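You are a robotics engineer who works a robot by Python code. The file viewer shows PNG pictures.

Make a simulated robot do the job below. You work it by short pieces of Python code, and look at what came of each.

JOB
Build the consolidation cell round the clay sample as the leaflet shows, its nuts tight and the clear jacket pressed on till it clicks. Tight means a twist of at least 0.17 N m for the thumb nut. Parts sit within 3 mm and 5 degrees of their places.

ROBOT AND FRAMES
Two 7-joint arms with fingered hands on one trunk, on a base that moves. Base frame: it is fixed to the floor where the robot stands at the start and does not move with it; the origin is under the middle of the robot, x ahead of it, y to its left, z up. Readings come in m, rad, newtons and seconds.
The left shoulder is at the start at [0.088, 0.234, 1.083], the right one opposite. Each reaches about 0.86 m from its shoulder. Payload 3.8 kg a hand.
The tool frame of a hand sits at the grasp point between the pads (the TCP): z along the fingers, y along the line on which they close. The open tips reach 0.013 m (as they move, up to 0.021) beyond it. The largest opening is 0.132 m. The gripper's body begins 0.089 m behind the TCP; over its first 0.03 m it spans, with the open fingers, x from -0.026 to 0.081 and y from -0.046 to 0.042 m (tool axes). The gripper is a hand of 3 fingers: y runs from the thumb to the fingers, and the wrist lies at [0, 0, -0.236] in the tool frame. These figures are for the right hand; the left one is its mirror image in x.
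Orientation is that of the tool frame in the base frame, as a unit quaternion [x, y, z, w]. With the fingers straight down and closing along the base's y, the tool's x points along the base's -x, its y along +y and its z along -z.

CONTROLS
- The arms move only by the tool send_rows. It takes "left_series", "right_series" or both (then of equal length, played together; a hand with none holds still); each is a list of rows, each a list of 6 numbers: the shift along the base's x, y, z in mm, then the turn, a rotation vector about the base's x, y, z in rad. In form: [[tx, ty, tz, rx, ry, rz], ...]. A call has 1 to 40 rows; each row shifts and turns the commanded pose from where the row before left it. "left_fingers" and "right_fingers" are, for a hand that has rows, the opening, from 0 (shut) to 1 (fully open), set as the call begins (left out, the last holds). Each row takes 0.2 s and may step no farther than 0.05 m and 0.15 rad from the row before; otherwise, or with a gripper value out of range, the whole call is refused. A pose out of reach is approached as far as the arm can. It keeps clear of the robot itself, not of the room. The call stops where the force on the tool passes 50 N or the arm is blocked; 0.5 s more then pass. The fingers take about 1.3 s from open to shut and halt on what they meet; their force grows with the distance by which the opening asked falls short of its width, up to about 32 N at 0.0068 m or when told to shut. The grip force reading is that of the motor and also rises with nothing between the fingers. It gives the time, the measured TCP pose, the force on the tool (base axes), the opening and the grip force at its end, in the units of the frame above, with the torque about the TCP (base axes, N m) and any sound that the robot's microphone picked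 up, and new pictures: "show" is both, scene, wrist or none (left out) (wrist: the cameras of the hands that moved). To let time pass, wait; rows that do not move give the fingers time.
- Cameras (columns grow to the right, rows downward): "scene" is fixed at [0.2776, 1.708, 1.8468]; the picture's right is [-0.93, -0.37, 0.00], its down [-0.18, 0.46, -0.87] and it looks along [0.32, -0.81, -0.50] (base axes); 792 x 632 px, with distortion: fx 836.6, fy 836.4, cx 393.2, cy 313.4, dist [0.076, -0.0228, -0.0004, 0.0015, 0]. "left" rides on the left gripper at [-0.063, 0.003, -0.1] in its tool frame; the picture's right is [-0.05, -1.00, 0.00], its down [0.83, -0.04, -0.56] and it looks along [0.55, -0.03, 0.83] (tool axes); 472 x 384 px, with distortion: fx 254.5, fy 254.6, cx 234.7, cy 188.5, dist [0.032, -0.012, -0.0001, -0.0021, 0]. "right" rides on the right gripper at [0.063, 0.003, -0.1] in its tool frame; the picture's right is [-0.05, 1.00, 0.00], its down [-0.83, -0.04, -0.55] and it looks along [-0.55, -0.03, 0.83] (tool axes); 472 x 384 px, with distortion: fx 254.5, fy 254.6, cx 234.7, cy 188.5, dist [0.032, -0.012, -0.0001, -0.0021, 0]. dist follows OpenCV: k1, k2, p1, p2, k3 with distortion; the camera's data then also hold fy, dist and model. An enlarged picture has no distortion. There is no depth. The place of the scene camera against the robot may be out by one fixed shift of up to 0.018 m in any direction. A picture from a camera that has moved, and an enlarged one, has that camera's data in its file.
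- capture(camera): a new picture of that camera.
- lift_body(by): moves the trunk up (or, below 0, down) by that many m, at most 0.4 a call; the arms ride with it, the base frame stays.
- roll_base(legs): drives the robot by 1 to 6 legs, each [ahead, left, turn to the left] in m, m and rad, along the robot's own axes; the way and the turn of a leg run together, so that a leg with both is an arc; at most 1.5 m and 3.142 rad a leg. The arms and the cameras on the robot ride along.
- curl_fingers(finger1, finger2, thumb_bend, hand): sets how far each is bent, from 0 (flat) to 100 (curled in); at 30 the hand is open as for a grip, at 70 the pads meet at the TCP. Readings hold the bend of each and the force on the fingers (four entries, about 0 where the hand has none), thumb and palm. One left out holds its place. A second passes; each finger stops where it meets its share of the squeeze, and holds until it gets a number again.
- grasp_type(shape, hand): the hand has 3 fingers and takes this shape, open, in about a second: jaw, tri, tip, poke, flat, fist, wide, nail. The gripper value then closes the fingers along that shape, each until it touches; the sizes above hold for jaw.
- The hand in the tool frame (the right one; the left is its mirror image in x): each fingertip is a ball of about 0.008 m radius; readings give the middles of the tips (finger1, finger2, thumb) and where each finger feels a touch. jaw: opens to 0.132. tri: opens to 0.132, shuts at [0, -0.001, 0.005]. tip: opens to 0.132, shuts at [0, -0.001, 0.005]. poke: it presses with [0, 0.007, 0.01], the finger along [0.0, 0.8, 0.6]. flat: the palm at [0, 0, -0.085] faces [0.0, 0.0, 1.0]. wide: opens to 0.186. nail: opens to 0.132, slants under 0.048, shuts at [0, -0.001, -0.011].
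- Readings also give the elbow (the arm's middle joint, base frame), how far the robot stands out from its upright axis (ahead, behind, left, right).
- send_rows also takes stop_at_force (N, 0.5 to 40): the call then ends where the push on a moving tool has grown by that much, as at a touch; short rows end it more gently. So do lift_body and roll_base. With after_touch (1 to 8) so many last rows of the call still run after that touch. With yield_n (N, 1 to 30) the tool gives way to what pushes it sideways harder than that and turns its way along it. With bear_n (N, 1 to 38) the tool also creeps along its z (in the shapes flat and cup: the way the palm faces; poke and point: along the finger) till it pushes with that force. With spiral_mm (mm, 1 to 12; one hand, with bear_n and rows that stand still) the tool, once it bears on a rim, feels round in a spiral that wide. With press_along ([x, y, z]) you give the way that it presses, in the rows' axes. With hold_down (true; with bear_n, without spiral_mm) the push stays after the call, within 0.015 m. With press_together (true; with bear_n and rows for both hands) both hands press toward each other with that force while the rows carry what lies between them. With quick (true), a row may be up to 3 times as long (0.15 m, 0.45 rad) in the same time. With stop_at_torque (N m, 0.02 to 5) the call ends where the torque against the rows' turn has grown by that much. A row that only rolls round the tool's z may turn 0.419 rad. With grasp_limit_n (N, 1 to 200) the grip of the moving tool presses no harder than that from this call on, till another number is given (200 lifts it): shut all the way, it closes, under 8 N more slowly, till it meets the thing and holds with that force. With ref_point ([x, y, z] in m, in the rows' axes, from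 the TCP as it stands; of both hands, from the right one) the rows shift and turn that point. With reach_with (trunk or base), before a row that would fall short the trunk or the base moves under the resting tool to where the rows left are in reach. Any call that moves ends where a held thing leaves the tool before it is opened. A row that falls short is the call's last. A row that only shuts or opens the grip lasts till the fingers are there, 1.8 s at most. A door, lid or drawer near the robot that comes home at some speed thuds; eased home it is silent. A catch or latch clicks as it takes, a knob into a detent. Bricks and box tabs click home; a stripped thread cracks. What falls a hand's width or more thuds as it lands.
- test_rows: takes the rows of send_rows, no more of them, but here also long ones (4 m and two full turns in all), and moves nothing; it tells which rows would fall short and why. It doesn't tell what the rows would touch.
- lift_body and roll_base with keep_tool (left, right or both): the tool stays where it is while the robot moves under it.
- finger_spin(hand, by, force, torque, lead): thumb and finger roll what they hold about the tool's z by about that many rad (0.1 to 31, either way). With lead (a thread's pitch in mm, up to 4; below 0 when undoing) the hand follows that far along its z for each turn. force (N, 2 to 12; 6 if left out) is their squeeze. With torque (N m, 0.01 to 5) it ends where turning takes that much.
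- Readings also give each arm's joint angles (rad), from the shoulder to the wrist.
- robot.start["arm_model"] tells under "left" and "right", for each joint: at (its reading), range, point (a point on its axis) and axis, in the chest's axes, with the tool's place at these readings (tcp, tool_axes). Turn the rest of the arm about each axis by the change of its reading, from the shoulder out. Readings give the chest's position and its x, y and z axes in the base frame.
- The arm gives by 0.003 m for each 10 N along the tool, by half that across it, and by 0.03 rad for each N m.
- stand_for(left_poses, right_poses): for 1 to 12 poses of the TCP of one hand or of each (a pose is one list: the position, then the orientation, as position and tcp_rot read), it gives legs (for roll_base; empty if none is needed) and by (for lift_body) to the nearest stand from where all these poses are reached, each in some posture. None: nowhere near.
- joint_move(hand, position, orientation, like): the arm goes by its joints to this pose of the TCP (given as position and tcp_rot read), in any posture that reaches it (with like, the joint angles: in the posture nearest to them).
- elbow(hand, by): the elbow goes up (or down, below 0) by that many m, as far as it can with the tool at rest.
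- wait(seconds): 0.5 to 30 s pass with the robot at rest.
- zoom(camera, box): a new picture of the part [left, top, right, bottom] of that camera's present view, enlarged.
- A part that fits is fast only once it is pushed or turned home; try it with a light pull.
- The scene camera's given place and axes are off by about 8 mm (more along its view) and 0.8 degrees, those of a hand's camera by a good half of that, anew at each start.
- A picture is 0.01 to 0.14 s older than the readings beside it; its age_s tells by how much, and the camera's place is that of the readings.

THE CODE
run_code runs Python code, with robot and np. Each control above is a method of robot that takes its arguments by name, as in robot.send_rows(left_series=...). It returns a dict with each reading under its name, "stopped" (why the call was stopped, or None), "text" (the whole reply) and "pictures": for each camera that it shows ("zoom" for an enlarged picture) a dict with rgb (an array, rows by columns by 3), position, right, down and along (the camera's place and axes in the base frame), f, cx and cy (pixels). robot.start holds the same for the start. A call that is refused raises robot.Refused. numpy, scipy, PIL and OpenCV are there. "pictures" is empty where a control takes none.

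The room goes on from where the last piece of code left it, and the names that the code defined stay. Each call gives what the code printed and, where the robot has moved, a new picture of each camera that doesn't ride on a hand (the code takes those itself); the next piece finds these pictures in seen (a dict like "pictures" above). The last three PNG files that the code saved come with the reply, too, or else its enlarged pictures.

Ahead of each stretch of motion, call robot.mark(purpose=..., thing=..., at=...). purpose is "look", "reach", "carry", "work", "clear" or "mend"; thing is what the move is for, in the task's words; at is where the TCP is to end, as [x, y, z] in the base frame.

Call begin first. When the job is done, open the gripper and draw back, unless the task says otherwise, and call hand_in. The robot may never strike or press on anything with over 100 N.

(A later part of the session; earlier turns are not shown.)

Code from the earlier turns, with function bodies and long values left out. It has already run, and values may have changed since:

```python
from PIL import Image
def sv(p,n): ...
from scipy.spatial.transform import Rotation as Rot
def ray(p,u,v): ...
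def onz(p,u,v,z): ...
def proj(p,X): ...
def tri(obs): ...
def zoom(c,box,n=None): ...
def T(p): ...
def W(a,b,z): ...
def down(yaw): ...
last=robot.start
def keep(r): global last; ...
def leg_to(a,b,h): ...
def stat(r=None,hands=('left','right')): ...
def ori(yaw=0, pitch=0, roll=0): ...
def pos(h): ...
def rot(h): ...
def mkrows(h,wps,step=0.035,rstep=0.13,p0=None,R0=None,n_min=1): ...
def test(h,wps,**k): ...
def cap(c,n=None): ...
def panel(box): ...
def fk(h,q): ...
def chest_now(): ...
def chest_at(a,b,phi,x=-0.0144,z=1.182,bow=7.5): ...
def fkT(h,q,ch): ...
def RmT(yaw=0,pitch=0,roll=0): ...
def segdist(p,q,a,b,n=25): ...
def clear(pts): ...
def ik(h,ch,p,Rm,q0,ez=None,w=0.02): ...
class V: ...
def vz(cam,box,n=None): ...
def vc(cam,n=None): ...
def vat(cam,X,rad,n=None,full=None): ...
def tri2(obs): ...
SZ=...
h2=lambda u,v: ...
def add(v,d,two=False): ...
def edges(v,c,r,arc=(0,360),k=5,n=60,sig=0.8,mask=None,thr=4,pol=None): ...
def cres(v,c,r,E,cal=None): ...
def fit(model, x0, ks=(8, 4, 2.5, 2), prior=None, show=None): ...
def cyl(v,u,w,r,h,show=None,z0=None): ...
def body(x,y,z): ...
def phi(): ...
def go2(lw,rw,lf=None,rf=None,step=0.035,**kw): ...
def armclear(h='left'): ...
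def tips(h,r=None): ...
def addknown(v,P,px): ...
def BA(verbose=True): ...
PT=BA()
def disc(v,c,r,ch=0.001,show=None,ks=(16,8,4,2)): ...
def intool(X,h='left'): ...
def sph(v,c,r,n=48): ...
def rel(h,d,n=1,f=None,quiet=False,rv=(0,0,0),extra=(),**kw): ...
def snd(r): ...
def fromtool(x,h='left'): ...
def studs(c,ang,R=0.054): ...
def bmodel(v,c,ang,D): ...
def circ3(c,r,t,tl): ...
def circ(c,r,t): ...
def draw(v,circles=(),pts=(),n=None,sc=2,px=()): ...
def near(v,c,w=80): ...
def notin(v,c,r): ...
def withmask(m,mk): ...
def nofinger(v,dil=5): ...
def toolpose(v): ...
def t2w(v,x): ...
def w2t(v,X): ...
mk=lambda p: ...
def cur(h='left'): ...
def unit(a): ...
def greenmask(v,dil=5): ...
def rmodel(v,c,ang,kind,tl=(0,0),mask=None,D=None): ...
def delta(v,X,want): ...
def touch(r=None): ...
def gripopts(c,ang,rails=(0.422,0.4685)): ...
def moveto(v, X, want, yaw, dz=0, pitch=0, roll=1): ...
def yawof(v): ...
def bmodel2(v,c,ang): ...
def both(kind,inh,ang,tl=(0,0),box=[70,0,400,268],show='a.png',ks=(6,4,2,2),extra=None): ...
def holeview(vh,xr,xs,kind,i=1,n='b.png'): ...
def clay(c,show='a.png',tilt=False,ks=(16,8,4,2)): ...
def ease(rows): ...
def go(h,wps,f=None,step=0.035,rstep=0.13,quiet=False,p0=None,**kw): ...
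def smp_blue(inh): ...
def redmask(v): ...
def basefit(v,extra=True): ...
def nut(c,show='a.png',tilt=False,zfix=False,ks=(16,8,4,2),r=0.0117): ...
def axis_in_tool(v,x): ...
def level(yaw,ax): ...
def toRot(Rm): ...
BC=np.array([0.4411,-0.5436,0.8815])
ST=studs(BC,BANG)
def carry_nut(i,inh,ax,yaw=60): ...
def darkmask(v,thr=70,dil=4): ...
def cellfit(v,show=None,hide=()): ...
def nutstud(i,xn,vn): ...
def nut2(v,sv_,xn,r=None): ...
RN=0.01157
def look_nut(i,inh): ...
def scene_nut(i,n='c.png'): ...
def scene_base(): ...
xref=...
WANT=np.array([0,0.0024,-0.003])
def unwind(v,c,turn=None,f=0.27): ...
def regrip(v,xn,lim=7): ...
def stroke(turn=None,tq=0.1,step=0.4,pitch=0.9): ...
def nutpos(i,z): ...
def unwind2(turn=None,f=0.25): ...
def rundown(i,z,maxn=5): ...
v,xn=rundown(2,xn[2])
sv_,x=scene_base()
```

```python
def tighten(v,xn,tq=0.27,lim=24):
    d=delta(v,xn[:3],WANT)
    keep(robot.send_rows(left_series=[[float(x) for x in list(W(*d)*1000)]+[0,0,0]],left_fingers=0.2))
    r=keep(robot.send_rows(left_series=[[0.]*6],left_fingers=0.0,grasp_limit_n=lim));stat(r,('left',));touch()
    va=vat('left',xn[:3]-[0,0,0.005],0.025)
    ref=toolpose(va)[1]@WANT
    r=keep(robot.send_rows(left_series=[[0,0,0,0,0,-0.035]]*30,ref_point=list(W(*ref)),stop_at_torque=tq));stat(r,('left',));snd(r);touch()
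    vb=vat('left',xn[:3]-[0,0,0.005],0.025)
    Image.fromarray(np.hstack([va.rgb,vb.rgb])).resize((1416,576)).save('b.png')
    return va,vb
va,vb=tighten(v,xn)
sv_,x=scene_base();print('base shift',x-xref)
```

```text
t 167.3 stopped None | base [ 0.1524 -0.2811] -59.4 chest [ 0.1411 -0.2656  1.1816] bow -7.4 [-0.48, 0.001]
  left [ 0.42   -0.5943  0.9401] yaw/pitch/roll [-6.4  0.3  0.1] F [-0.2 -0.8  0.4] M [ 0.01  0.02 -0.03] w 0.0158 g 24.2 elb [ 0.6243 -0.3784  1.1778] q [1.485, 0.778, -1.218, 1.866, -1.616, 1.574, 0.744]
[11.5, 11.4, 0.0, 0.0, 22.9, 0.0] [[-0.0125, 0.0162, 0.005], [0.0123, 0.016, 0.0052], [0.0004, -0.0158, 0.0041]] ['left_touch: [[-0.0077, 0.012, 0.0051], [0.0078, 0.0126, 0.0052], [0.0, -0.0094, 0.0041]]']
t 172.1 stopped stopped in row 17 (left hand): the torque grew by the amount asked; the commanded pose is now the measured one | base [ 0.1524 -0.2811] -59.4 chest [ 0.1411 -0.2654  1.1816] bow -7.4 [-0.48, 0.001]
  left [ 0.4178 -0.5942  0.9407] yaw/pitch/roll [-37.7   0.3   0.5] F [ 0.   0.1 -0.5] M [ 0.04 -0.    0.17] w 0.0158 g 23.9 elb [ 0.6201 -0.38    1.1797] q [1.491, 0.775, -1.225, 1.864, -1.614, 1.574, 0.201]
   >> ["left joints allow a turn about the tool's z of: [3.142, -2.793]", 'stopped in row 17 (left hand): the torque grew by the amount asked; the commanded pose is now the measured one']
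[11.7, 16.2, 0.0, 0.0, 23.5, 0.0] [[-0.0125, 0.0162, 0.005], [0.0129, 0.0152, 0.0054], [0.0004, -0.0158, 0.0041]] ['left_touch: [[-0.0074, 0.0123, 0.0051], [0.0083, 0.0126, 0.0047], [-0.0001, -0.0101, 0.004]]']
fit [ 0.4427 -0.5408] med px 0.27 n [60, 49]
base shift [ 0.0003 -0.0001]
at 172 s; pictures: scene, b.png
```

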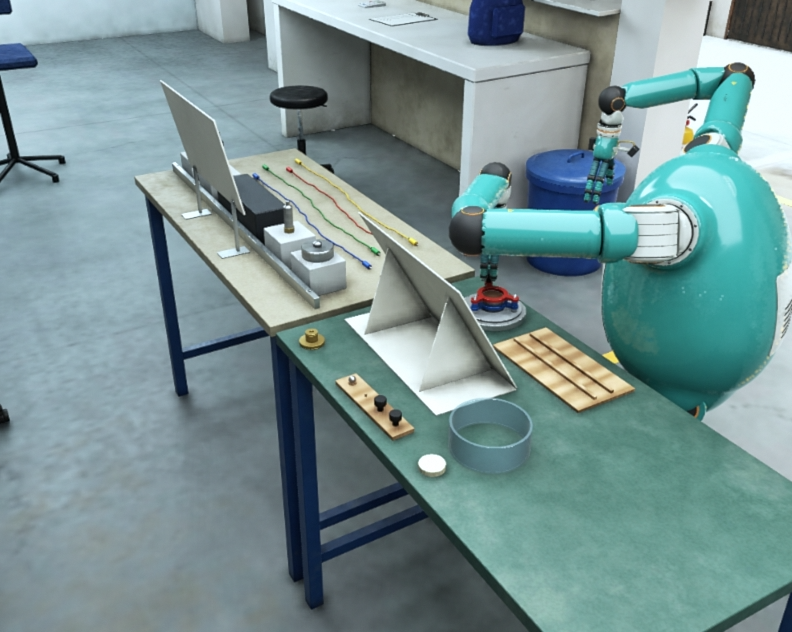

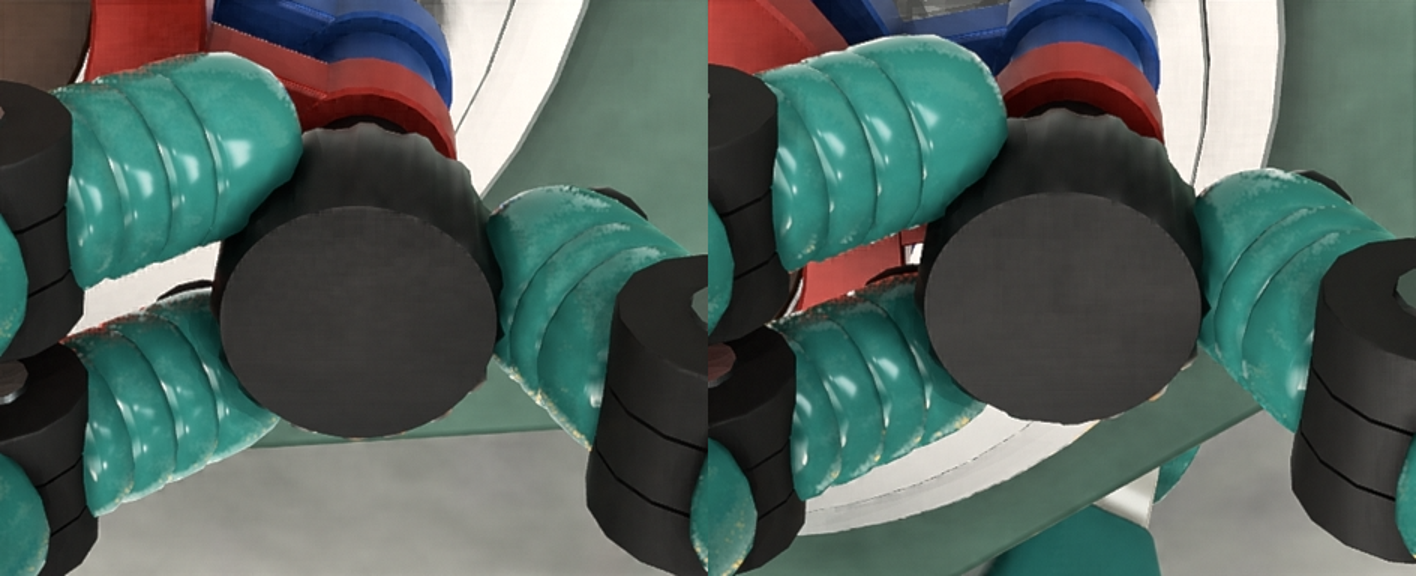

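```python
ref=toolpose(vb)[1]@WANT
r=keep(robot.send_rows(left_series=[[0,0,0,0,0,-0.035]]*2+[[0.]*6]*2,ref_point=list(W(*ref))));stat(r,('left',));snd(r);print([l for l in r['text'].split('\n') if 'torque' in l or 'mean' in l])
```

```text
t 173.0 stopped None | base [ 0.1524 -0.2811] -59.4 chest [ 0.1411 -0.2654  1.1816] bow -7.4 [-0.48, 0.001]
  left [ 0.4177 -0.5941  0.9406] yaw/pitch/roll [-41.7   0.4   0.5] F [-0.3  0.2 -0.6] M [ 0.   -0.02  0.29] w 0.0158 g 23.9 elb [ 0.6236 -0.3795  1.1779] q [1.492, 0.773, -1.225, 1.862, -1.613, 1.576, 0.129]
   >> ["left joints allow a turn about the tool's z of: [2.967, -2.793]"]
['left_mean force: [0.2, -0.26, 0.42]', 'left_torque: [0.02, -0.01, 0.29]', 'right_mean force: [0.07, 0.12, -0.12]', 'right_torque: [0.04, 0.01, -0.02]']
at 173 s; pictures: scene
```

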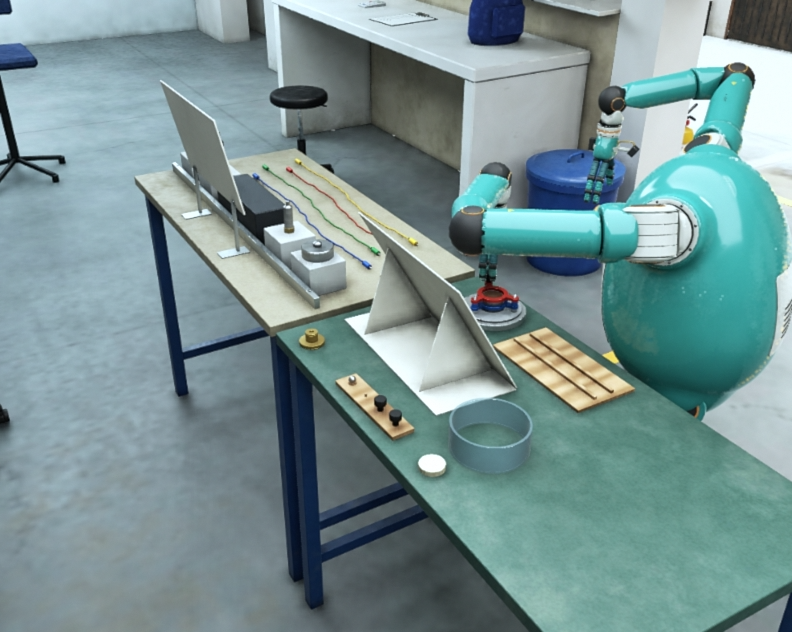

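```python
def to_nut(n,f=0.34):
    robot.mark(purpose='clear',thing='thumb nut',at=list(W(*(pos('left')+[0,0,0.04]))))
    rel('left',(0,0,0),n=1,f=f,quiet=True)
    p0=cur();y0=yawof(vc('left'))[0];q7=last['left_joint angles'][6]
    # unwrap the wrist's turn so that it ends near q7 = -0.3 at the studs
    y0u=y0+360*np.round(((-60+np.degrees(q7+0.2))-y0)/360);Y=lambda s:y0u+(-60-y0u)*s
    lw=[((p0[0],p0[1],0.985),None,0.022),((p0[0]+0.05,p0[1]+0.03,1.10),ori(Y(0.3))),((0.66,(p0[1]+n[1])/2,1.18),ori(Y(0.6))),((0.822,n[1]-0.015,1.177),ori(Y(0.85),0,0.3)),((n[0],n[1],1.07),ori(-60,0,0.3)),((n[0],n[1],0.932),None)]
    rows=mkrows('left',lw,p0=p0);print(robot.test_rows(left_series=rows[:40])['text'].split('\n')[0],len(rows))
    robot.mark(purpose='reach',thing='thumb nut',at=list(W(n[0],n[1],0.896)))
    if len(rows)<=38: go('left',lw,p0=p0)
    else:
        keep(robot.send_rows(left_series=rows[:20]));keep(robot.send_rows(left_series=ease(rows[20:])));stat(None,('left',))
    armclear()
    return nut([n[0],n[1],0.898],r=RN,ks=(24,12,6,3,2))
v,xn=to_nut(PT['n2'])
vs_=vat('scene',(BC[0],BC[1],0.91),0.05,'c.png')
```

```text
every row is in reach 28
t 180.8 stopped None | base [ 0.1524 -0.2811] -59.4 chest [ 0.1411 -0.2652  1.1815] bow -7.4 [-0.48, 0.001]
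  left [ 0.8588 -0.3216  0.9335] yaw/pitch/roll [-59.7   0.    0.5] F [-0.8 -0.6  0.1] M [-0.    0.02  0.  ] w 0.0445 g 0.1 elb [ 0.6752 -0.1005  1.2451] q [1.14, 1.707, -1.295, 1.417, -1.314, 1.29, -1.614]
   >> ["left joints allow a turn about the tool's z of: [1.396, -4.538]"]
arm clearance 0.098
fit [ 0.8585 -0.3223  0.8988] med px 0.10 n [99]
in tool [-0.0013  0.0006  0.036 ]
at 181 s; pictures: scene, a.png, c.png
```

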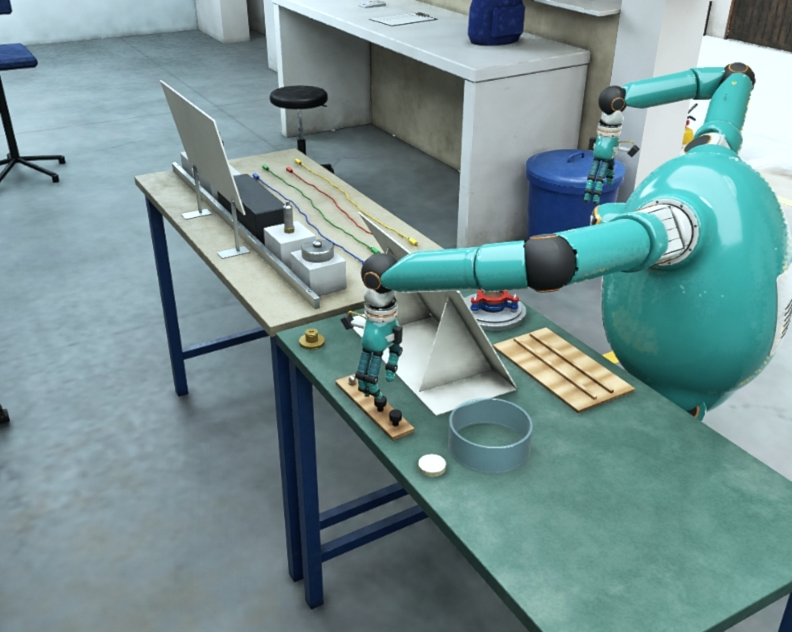

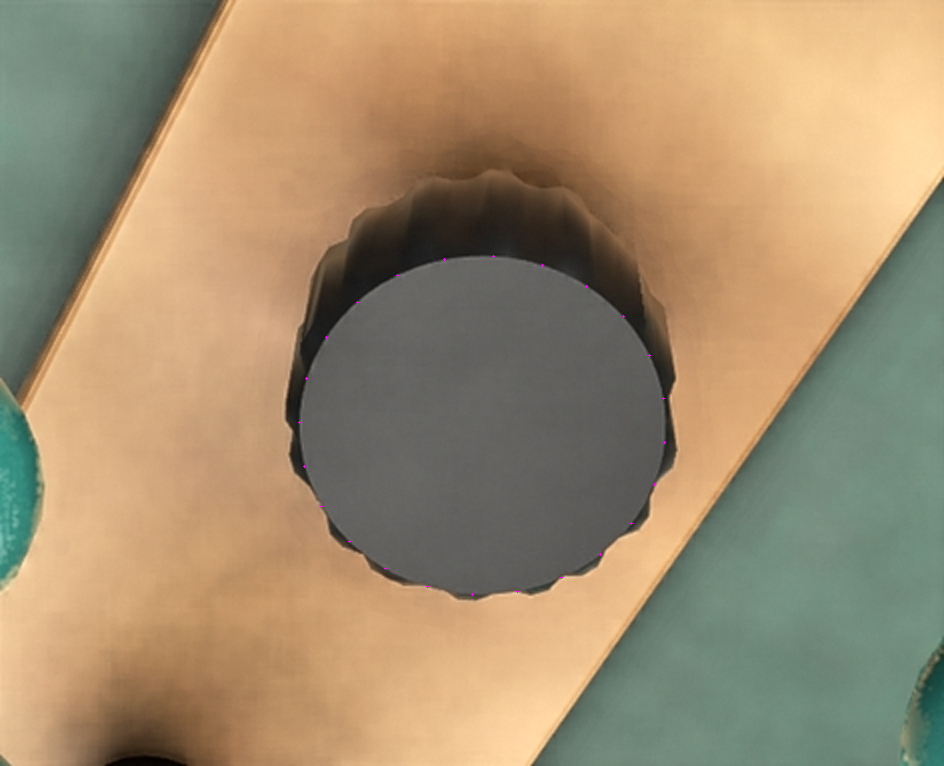

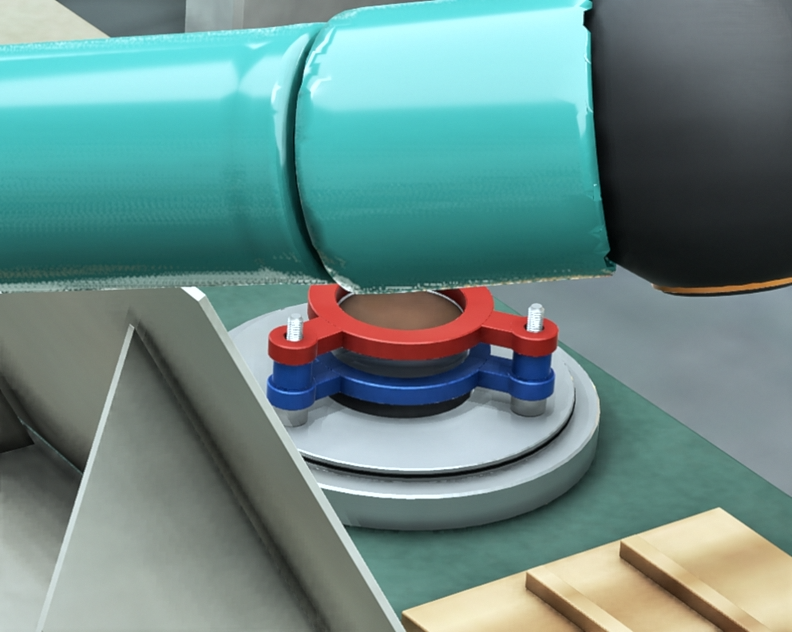

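```python
def pick_nut(v,xn):
    d=delta(v,xn[:3],WANT)
    rel('left',(d[0],d[1],d[2]+0.012),n=2,quiet=True,extra=[(0,0,-0.007),(0,0,-0.005)])
    v,xn=nut(xn,r=RN);armclear()
    regrip(v,xn)
    robot.mark(purpose='carry',thing='thumb nut',at=list(W(xn[0],xn[1],0.92)))
    r=rel('left',(0,0,0.024),n=1,quiet=True) if False else keep(robot.send_rows(left_series=[[0.]*6]+[[0,0,6.,0,0,0]]*4));stat(r,('left',));touch()
    v,xn=nut(t2w(vc('left'),WANT),tilt=True,r=RN)
    return w2t(v,xn[:3]),axis_in_tool(v,xn)
def carry_nut(i,inh,ax,yaw=100):
    Rm=level(yaw,ax);tp=np.array([ST[i][0],ST[i][1],0.963])-Rm@inh;p0=cur()
    lw=[((p0[0]-0.004,p0[1],1.10),ori(-35),0.04),((0.82,p0[1]-0.02,1.185),ori(-15)),((0.66,(p0[1]+tp[1])/2,1.185),ori(25)),((tp[0]+0.02,tp[1]+0.015,1.06),ori(yaw-20)),(tp,toRot(Rm),0.03)]
    print(robot.test_rows(left_series=mkrows('left',lw,p0=p0))['text'].split('\n')[0],len(mkrows('left',lw,p0=p0)))
    robot.mark(purpose='carry',thing='thumb nut',at=list(W(*tp)))
    return go('left',lw,p0=p0)
inh,ax=pick_nut(v,xn);print(inh,ax)
if np.linalg.norm(inh-WANT)<0.003 and last['left_finger forces'][4]>4:
    carry_nut(0,inh,ax);touch();armclear()
    v,xn,s,bot=look_nut(0,inh)
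```

```text
fit [ 0.8597 -0.3238  0.8967] med px 0.09 n [103]
in tool [-0.0001  0.0019 -0.003 ]
arm clearance 0.077
t 184.0 stopped None | base [ 0.1524 -0.2811] -59.4 chest [ 0.141  -0.2655  1.1815] bow -7.4 [-0.48, 0.001]
  left [ 0.8576 -0.325   0.8947] yaw/pitch/roll [-59.7   0.1   0.3] F [0.1 0.5 0.2] M [-0.03 -0.01  0.  ] w 0.0164 g 5.0 elb [ 0.678  -0.1043  1.2284] q [1.079, 1.658, -1.314, 1.398, -1.325, 1.206, -1.611]
t 185.5 stopped None | base [ 0.1524 -0.2811] -59.4 chest [ 0.1411 -0.2654  1.1815] bow -7.4 [-0.48, 0.001]
  left [ 0.8574 -0.3248  0.9175] yaw/pitch/roll [-59.7   0.1   0.3] F [-0.3  0.   0.3] M [ 0.   -0.02  0.02] w 0.016 g 7.0 elb [ 0.6803 -0.0995  1.2368] q [1.108, 1.682, -1.29, 1.408, -1.323, 1.26, -1.609]
[4.4, 2.7, 0.1, 0.0, 7.2, 0.1] [[-0.0113, 0.0156, 0.0057], [0.0125, 0.0162, 0.0049], [-0.0002, -0.0178, 0.0038]] ['left_touch: [[-0.0087, 0.0113, 0.0049], [0.0075, 0.0112, 0.0052], [-0.0005, -0.0103, 0.0035]]']
fit [ 0.86   -0.3231  0.9216 -0.0181  0.0079] med px 0.06 n [95]
in tool [ 0.0002  0.0022 -0.004 ]
[ 0.0002  0.0022 -0.004 ] [-0.0163  0.0178 -0.9997]
every row is in reach 26
t 191.4 stopped None | base [ 0.1524 -0.2811] -59.4 chest [ 0.1411 -0.2654  1.1817] bow -7.3 [-0.48, 0.001]
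  left [ 0.4973 -0.5392  0.9593] yaw/pitch/roll [100.   -0.9   0.8] F [ 0.  -0.2 -0.4] M [-0.   -0.01  0.01] w 0.016 g 6.8 elb [ 0.6679 -0.2966  1.2291] q [1.55, 1.105, -1.335, 2.007, -1.484, 1.45, 2.442]
   >> ["left joints allow a turn about the tool's z of: [5.411, -0.524]"]
[4.8, 2.4, 0.0, 0.1, 6.6, 0.0] [[-0.0113, 0.0156, 0.0057], [0.0125, 0.0162, 0.0049], [0.0004, -0.0174, 0.0038]] ['left_touch: [[-0.0075, 0.0107, 0.0055], [0.0083, 0.0098, 0.0048], [-0.0001, -0.0118, 0.0029]]']
arm clearance 0.122
fit [ 0.4961 -0.5395  0.962   0.0076  0.0065] med px 0.08 n [97]
in tool [ 0.0003  0.0022 -0.0039]
fit [ 0.4415 -0.5441  0.8806  0.0001 -0.0003] med px 0.22 n [31, 23, 50, 53, 7, 18, 1]
stud [ 0.4953 -0.5386  0.927 ] bottom [ 0.4964 -0.5394  0.934 ] offset [-0.0011  0.0008 -0.0071] tilt [0.4372 0.3716]
at 191 s; pictures: scene, b.png, a.png, c.png
```

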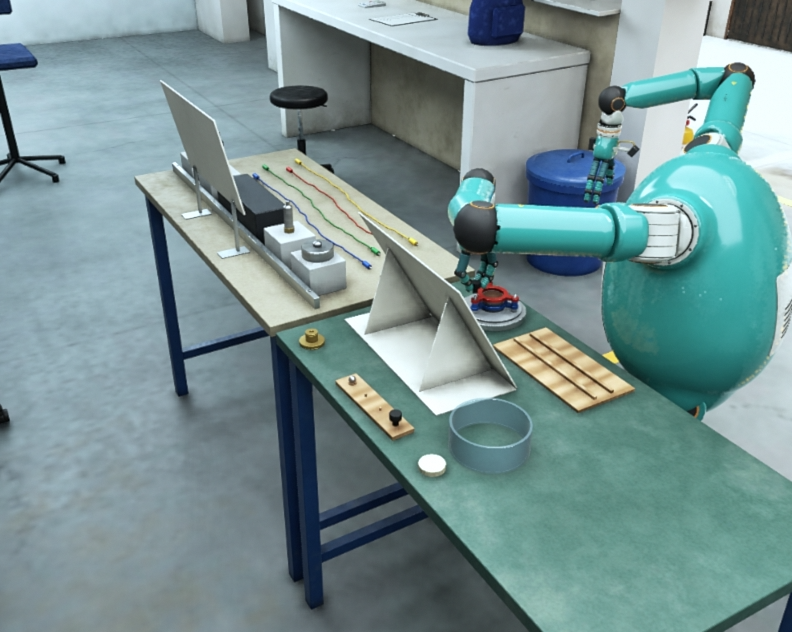

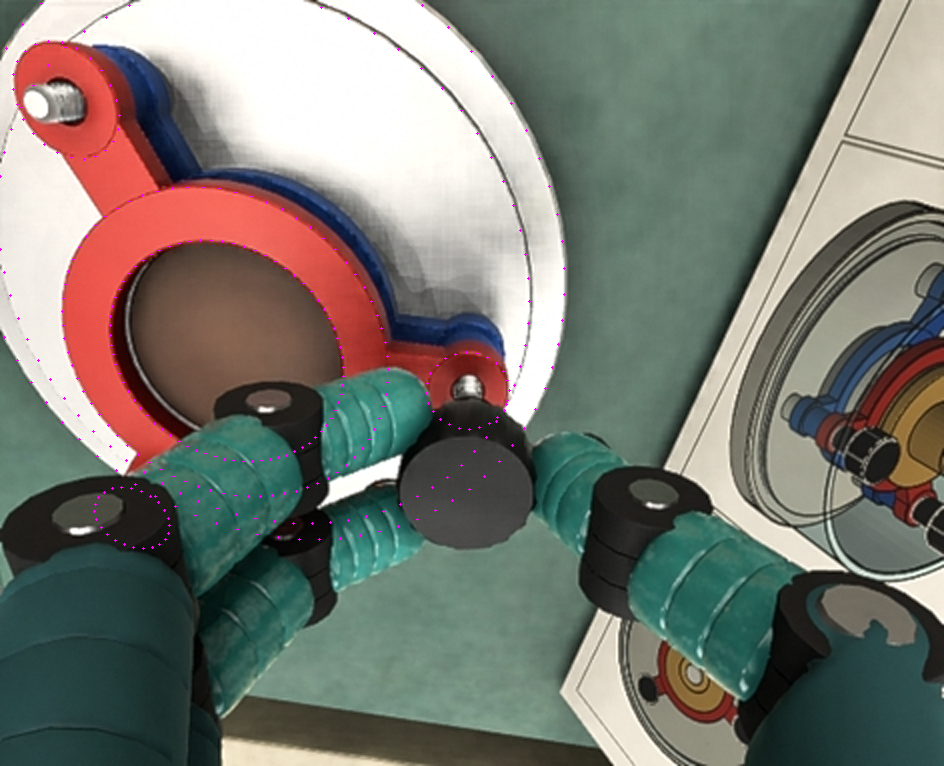

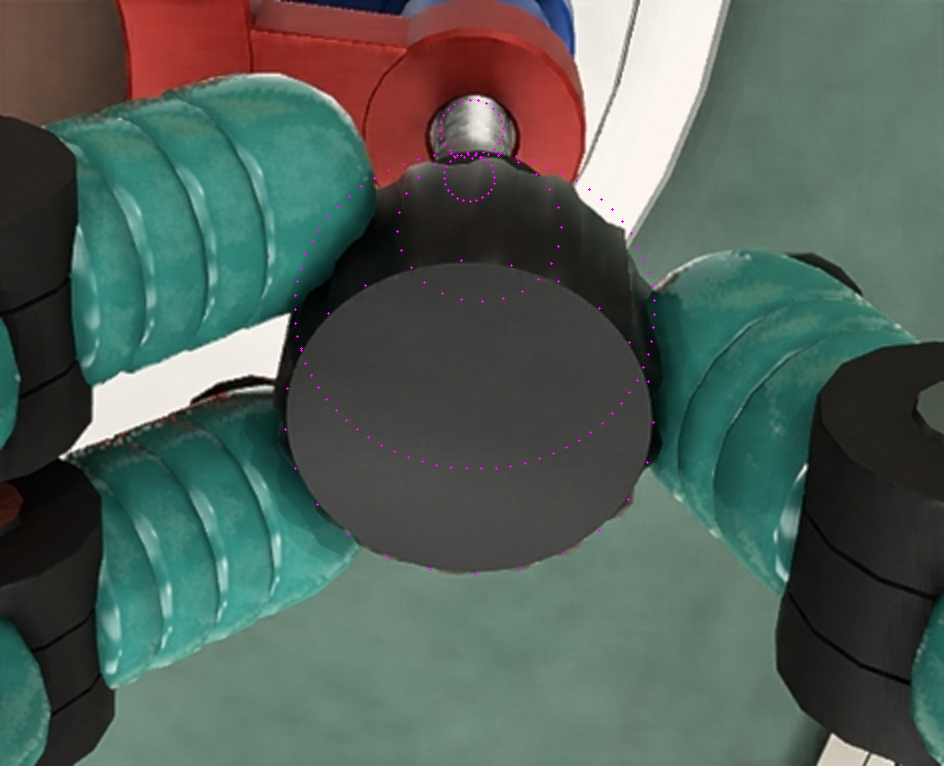

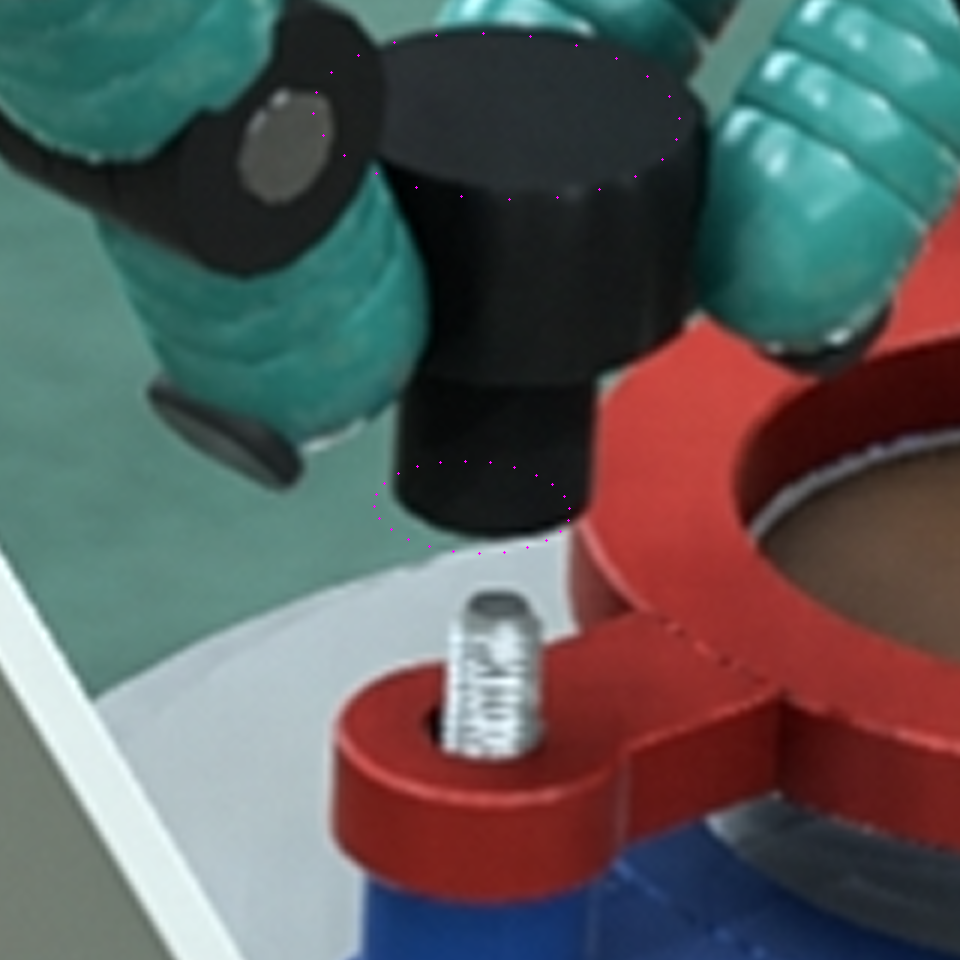

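```python
def set_nut(i,v,xn,s,bot,k=0.85):
    o=(s-bot)*k
    rel('left',(o[0],o[1],o[2]/k+0.002),n=2,quiet=True)
    r=rel('left',(0,0,-0.011),n=7,stop_at_force=2)
    return look_nut(i,w2t(v,xn[:3]))
v,xn,s,bot=set_nut(0,v,xn,s,bot)
if (s-bot)[2]>0.0045:
    robot.mark(purpose='work',thing='thumb nut',at=list(W(*pos('left'))))
    stroke();touch();armclear();v,xn=nutpos(0,xn[2]-0.0007)
```

```text
t 194.2 stopped stopped in row 7 (left hand): the force on the tool changed by as much as was asked; the commanded pose now lies on the row's line, as far along as the tool got | base [ 0.1524 -0.2811] -59.4 chest [ 0.1402 -0.2662  1.1824] bow -7.5 [-0.48, 0.002]
  left [ 0.4971 -0.539   0.9457] yaw/pitch/roll [100.   -0.9   0.8] F [ 1.3 -0.3 -2.2] M [ 0.02  0.02 -0.01] w 0.016 g 7.1 elb [ 0.6714 -0.2954  1.226 ] q [1.545, 1.1, -1.367, 2.012, -1.504, 1.421, 2.447]
   >> ["left joints allow a turn about the tool's z of: [5.411, -0.524]", "stopped in row 7 (left hand): the force on the tool changed by as much as was asked; the commanded pose now lies on the row's line, as far along as the tool got"]
fit [ 0.4957 -0.5379  0.9495  0.002  -0.0035] med px 0.09 n [95]
in tool [ 0.0004  0.0022 -0.0038]
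fit [ 0.4417 -0.5431  0.8811  0.0001 -0.0003] med px 0.19 n [26, 22, 49, 48, 4, 15, 0]
stud [ 0.4955 -0.5376  0.9274] bottom [ 0.4958 -0.538   0.9215] offset [-0.0003  0.0004  0.006 ] tilt [ 0.1161 -0.2026]
t 197.7 stopped None | base [ 0.1524 -0.2811] -59.4 chest [ 0.1403 -0.2661  1.1825] bow -7.4 [-0.48, 0.002]
  left [ 0.4955 -0.5355  0.9454] yaw/pitch/roll [159.3  -0.9   1.1] F [ 3.  -1.7  2.7] M [ 0.02 -0.04  0.05] w 0.0159 g 6.9 elb [ 0.6754 -0.2887  1.1998] q [1.438, 1.098, -1.237, 2.039, -1.562, 1.477, -2.787]
   >> ["left joints allow a turn about the tool's z of: [0.175, -5.76]"]
[4.6, 3.8, 0.0, 0.0, 7.6, 0.0] [[-0.0124, 0.0159, 0.0053], [0.0125, 0.0162, 0.0049], [0.0004, -0.0174, 0.0038]] ['left_touch: [[-0.0081, 0.0111, 0.0054], [0.0077, 0.0108, 0.0043], [0.0001, -0.0107, 0.0037]]']
arm clearance 0.098
fit [ 0.496  -0.5371  0.9501] med px 0.07 n [96]
in tool [ 0.0007  0.0024 -0.0045]
fit [ 0.4419 -0.543   0.8825  0.0001 -0.0001] med px 0.20 n [31, 27, 51, 61, 4, 0, 7]
nut top over plate 0.0676
at 198 s; pictures: scene, b.png, c.png, a.png
```

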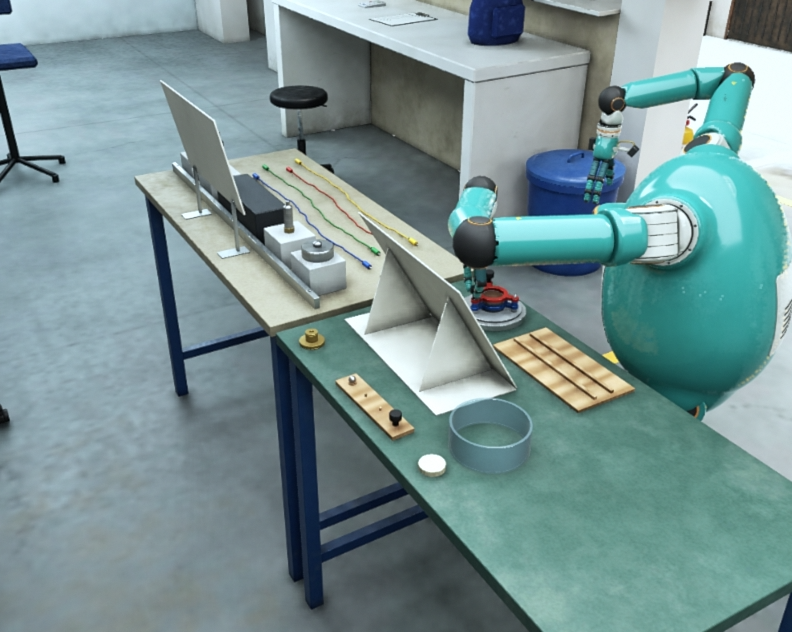

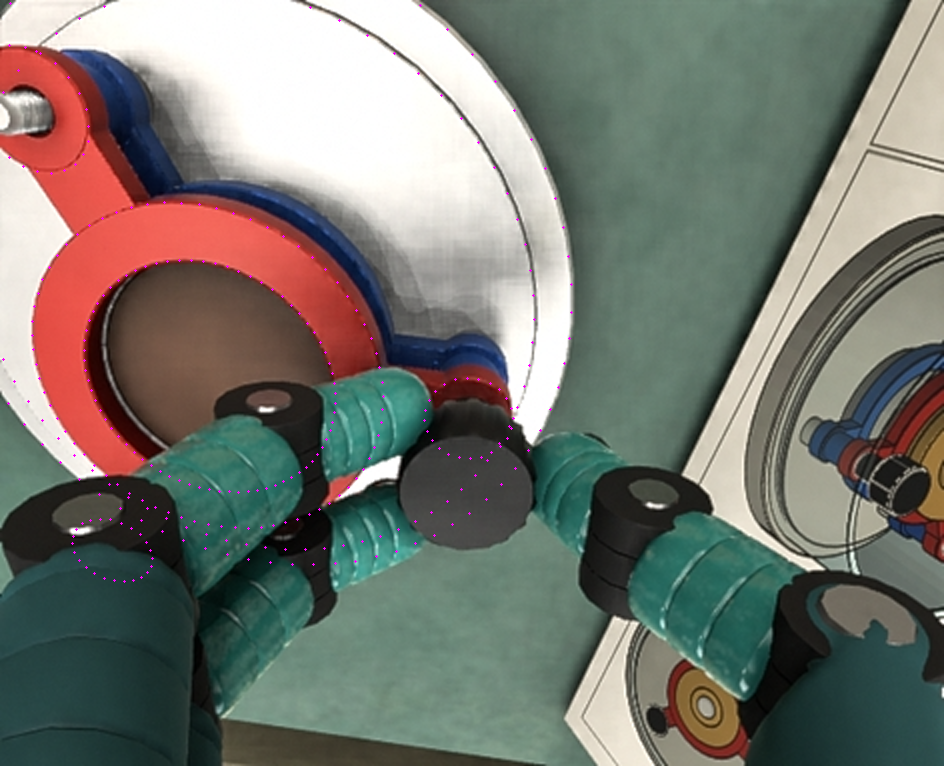

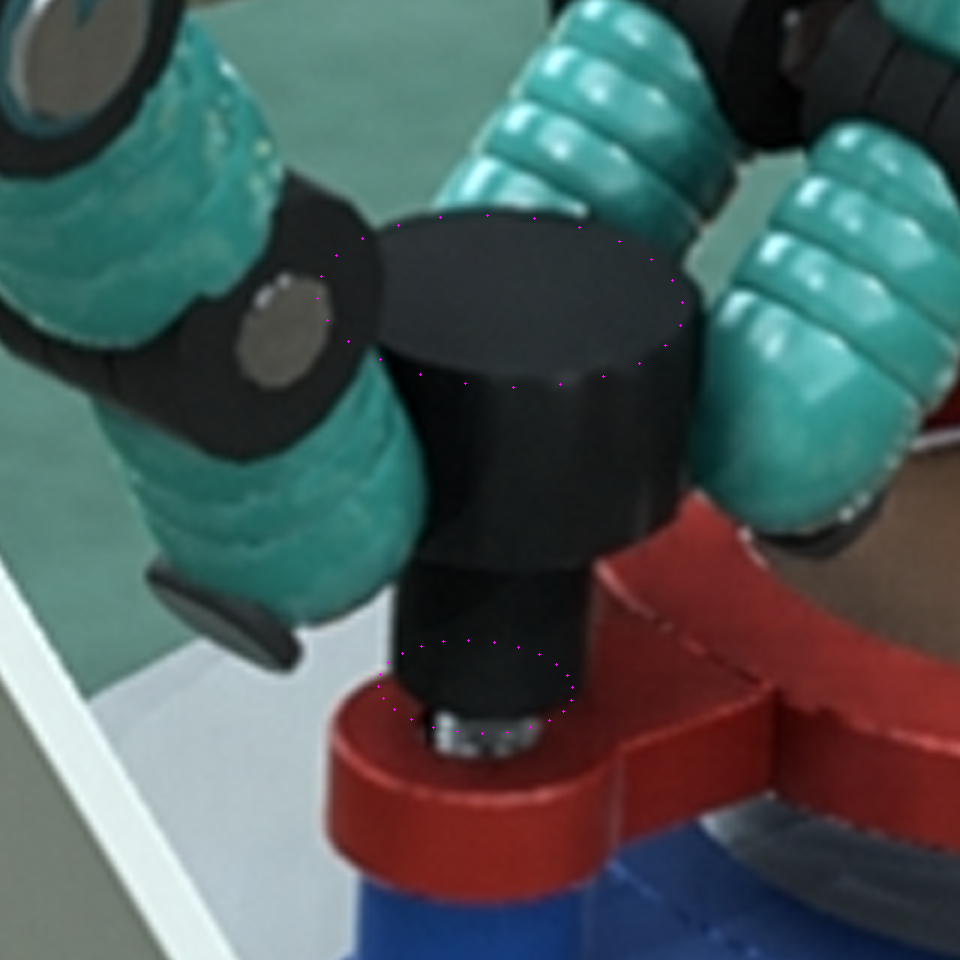

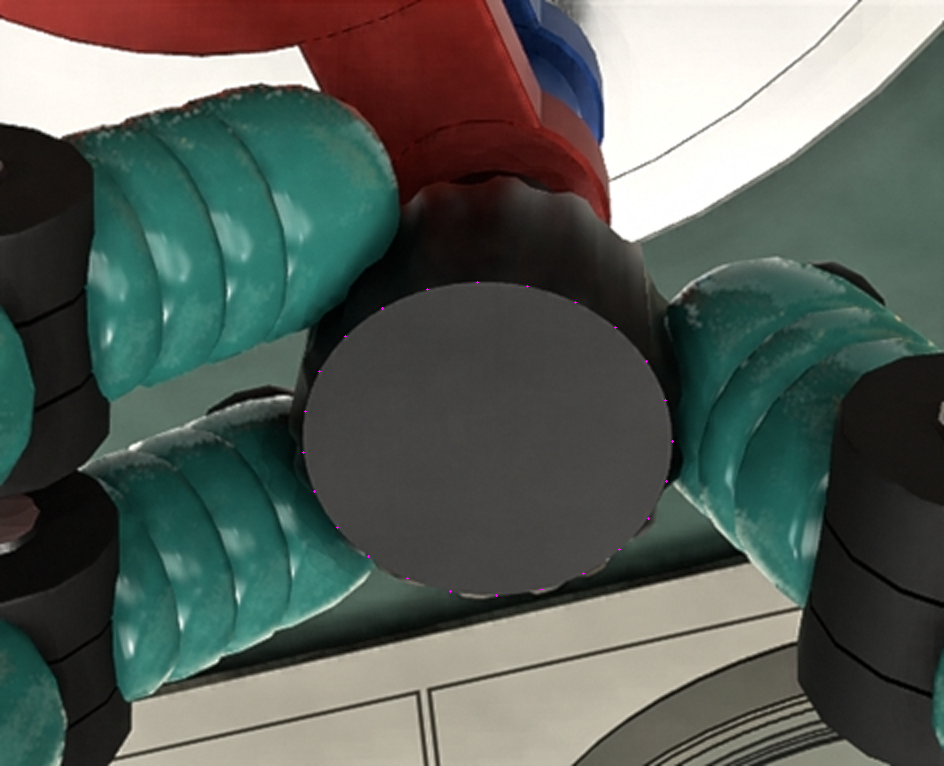

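```python
def clr(): return clear(fkT('left',last['left_joint angles'],chest_now())[2])
def rundown(i,z,maxn=6):
    for k in range(maxn):
        unwind2()
        if clr()<0.098: keep(robot.elbow(hand='left',by=0.1));print('elbow raised')
        v,xn=nutpos(i,z);z=xn[2];print('clr %.3f'%clr())
        if np.linalg.norm(w2t(v,xn[:3])-WANT)>0.006: print('off');return v,xn
        regrip(v,xn);r=stroke()
        if r['stopped'] or np.linalg.norm(r['left_ft_force'])>9: break
    return nutpos(i,z-0.0007)
v,xn=rundown(0,xn[2]);touch();scene_nut(0);sv_,x=scene_base();print('base shift',x-xref)
```

```text
elbow raised
fit [ 0.4965 -0.537   0.9486] med px 0.06 n [101]
in tool [ 0.0016  0.0027 -0.0064]
fit [ 0.4427 -0.5423  0.8806 -0.0002 -0.0003] med px 0.22 n [17, 17, 46, 46, 1, 8, 4]
nut top over plate 0.0680
clr 0.182
t 204.0 stopped None | base [ 0.1524 -0.2812] -59.4 chest [ 0.1403 -0.2647  1.1832] bow -7.3 [-0.48, 0.002]
  left [ 0.4968 -0.5376  0.9469] yaw/pitch/roll [116.3  -1.    0.9] F [ 0.3 -0.2  0.4] M [0.   0.   0.02] w 0.0155 g 5.4 elb [ 0.6517 -0.3054  1.2933] q [1.854, 1.107, -1.766, 2.012, -1.37, 1.164, 2.695]
t 207.6 stopped None | base [ 0.1525 -0.2812] -59.4 chest [ 0.1407 -0.2645  1.1832] bow -7.3 [-0.48, 0.002]
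  left [ 0.4959 -0.5363  0.9452] yaw/pitch/roll [161.6  -0.8   1. ] F [1.1 2.1 0.2] M [0.01 0.02 0.02] w 0.0164 g 6.4 elb [ 0.6703 -0.2904  1.2379] q [1.58, 1.122, -1.421, 2.04, -1.508, 1.361, -2.751]
   >> ["left joints allow a turn about the tool's z of: [0.175, -5.76]"]
fit [ 0.4966 -0.538   0.9492] med px 0.10 n [104]
in tool [ 0.0002  0.0025 -0.0037]
fit [ 0.4427 -0.5434  0.8819 -0.0002 -0.0003] med px 0.26 n [17, 19, 49, 55, 0, 7, 2]
nut top over plate 0.0674
clr 0.151
t 212.6 stopped None | base [ 0.1524 -0.2811] -59.4 chest [ 0.1426 -0.2663  1.1819] bow -7.6 [-0.48, 0.002]
  left [ 0.4971 -0.5373  0.9449] yaw/pitch/roll [116.8  -1.    0.8] F [ 0.3  0.4 -0.3] M [-0.04  0.02  0.03] w 0.0173 g 5.9 elb [ 0.6631 -0.3002  1.2582] q [1.696, 1.119, -1.56, 2.019, -1.445, 1.293, 2.726]
t 216.4 stopped None | base [ 0.1524 -0.2811] -59.4 chest [ 0.1427 -0.2662  1.182 ] bow -7.6 [-0.48, 0.002]
  left [ 0.496  -0.5368  0.9435] yaw/pitch/roll [160.2  -1.    0.9] F [0.4 0.6 3. ] M [-0.01 -0.01  0.01] w 0.0181 g 7.4 elb [ 0.6705 -0.2921  1.2177] q [1.504, 1.112, -1.325, 2.037, -1.534, 1.422, -2.779]
   >> ["left joints allow a turn about the tool's z of: [0.175, -5.76]"]
fit [ 0.4949 -0.5382  0.9476] med px 0.07 n [106]
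in tool [-0.0005  0.0022 -0.0045]
fit [ 0.4409 -0.5436  0.8813 -0.0002 -0.0003] med px 0.23 n [14, 14, 46, 54, 0, 7, 7]
nut top over plate 0.0663
clr 0.118
t 220.7 stopped None | base [ 0.1524 -0.2811] -59.4 chest [ 0.1422 -0.2658  1.1824] bow -7.4 [-0.48, 0.002]
  left [ 0.4974 -0.5376  0.9458] yaw/pitch/roll [116.9  -1.1   0.8] F [-0.7 -0.4  0. ] M [-0.    0.04 -0.01] w 0.017 g 6.6 elb [ 0.6686 -0.2946  1.2246] q [1.543, 1.107, -1.37, 2.014, -1.506, 1.408, 2.74]
t 224.5 stopped None | base [ 0.1524 -0.2811] -59.4 chest [ 0.143  -0.2644  1.1825] bow -7.4 [-0.48, 0.002]
  left [ 0.496  -0.5368  0.9445] yaw/pitch/roll [159.5  -1.    0.9] F [0.9 2.1 3.3] M [0.02 0.04 0.03] w 0.0159 g 7.1 elb [ 0.6764 -0.2941  1.2011] q [1.433, 1.096, -1.237, 2.035, -1.564, 1.478, -2.787]
   >> ["left joints allow a turn about the tool's z of: [0.175, -5.76]"]
elbow raised
fit [ 0.4959 -0.5379  0.947 ] med px 0.06 n [104]
in tool [ 0.0003  0.0024 -0.0044]
fit [ 0.442  -0.5433  0.8814 -0.0002 -0.0003] med px 0.25 n [16, 16, 45, 52, 0, 8, 8]
nut top over plate 0.0655
clr 0.178
t 230.5 stopped None | base [ 0.1524 -0.2811] -59.4 chest [ 0.1429 -0.2643  1.1828] bow -7.3 [-0.48, 0.001]
  left [ 0.4975 -0.538   0.9436] yaw/pitch/roll [116.6  -1.1   0.9] F [ 0.6 -0.3  0.3] M [-0.   -0.01  0.01] w 0.0188 g 1.2 elb [ 0.6535 -0.305   1.2885] q [1.836, 1.101, -1.752, 2.009, -1.384, 1.173, 2.702]
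t 234.3 stopped None | base [ 0.1524 -0.2811] -59.4 chest [ 0.143  -0.2643  1.1828] bow -7.3 [-0.48, 0.001]
  left [ 0.4961 -0.5376  0.9422] yaw/pitch/roll [161.3  -1.    0.7] F [ 1.7 -0.4  2. ] M [-0.01  0.02 -0.02] w 0.0178 g 6.8 elb [ 0.6677 -0.2946  1.2368] q [1.573, 1.115, -1.422, 2.028, -1.508, 1.363, -2.763]
   >> ["left joints allow a turn about the tool's z of: [0.175, -5.76]"]
fit [ 0.4962 -0.5387  0.9464] med px 0.11 n [104]
in tool [ 0.0002  0.0019 -0.0043]
fit [ 0.4422 -0.5441  0.8815 -0.0002 -0.0003] med px 0.25 n [15, 16, 44, 57, 0, 7, 4]
nut top over plate 0.0649
clr 0.145
t 238.7 stopped None | base [ 0.1524 -0.2811] -59.4 chest [ 0.1425 -0.2643  1.1829] bow -7.2 [-0.48, 0.001]
  left [ 0.4966 -0.5378  0.9429] yaw/pitch/roll [117.3  -1.1   0.9] F [-1. -1.  0.] M [0.02 0.01 0.  ] w 0.0171 g 6.2 elb [ 0.6612 -0.2956  1.2511] q [1.663, 1.112, -1.536, 2.011, -1.459, 1.302, 2.735]
t 241.0 stopped stopped in row 7 (left hand): the torque grew by the amount asked; the commanded pose is now the measured one | base [ 0.1526 -0.2813] -59.4 chest [ 0.1429 -0.2645  1.1828] bow -7.3 [-0.481, 0.001]
  left [ 0.4911 -0.5399  0.941 ] yaw/pitch/roll [-2.7 -0.5  1.3] F [-1.8  0.8  0.9] M [ 0.07  0.03 -0.05] w 0.015 g 6.8 elb [ 0.663  -0.3079  1.2339] q [1.585, 1.066, -1.426, 2.009, -1.517, 1.408, 0.689]
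   >> ["left joints allow a turn about the tool's z of: [3.665, -2.269]", 'stopped in row 7 (left hand): the torque grew by the amount asked; the commanded pose is now the measured one']
fit [ 0.494  -0.538   0.9459] med px 0.09 n [98]
in tool [-0.0027  0.0035 -0.0042]
fit [ 0.4407 -0.5436  0.8811 -0.0002 -0.0003] med px 0.32 n [33, 15, 28, 44, 0, 19, 6]
nut top over plate 0.0649
[6.6, 2.7, 0.0, 0.1, 6.0, 0.1] [[-0.0118, 0.0185, 0.0054], [0.0114, 0.0135, 0.0047], [-0.0004, -0.0167, 0.0038]] ['left_touch: [[-0.0096, 0.0137, 0.0059], [0.0069, 0.0088, 0.0047], [-0.0016, -0.0104, 0.0038]]']
fit [ 0.4427 -0.5408] med px 0.26 n [60, 50]
base shift [ 0.0003 -0.0001]
at 241 s; pictures: scene, a.png, c.png
```

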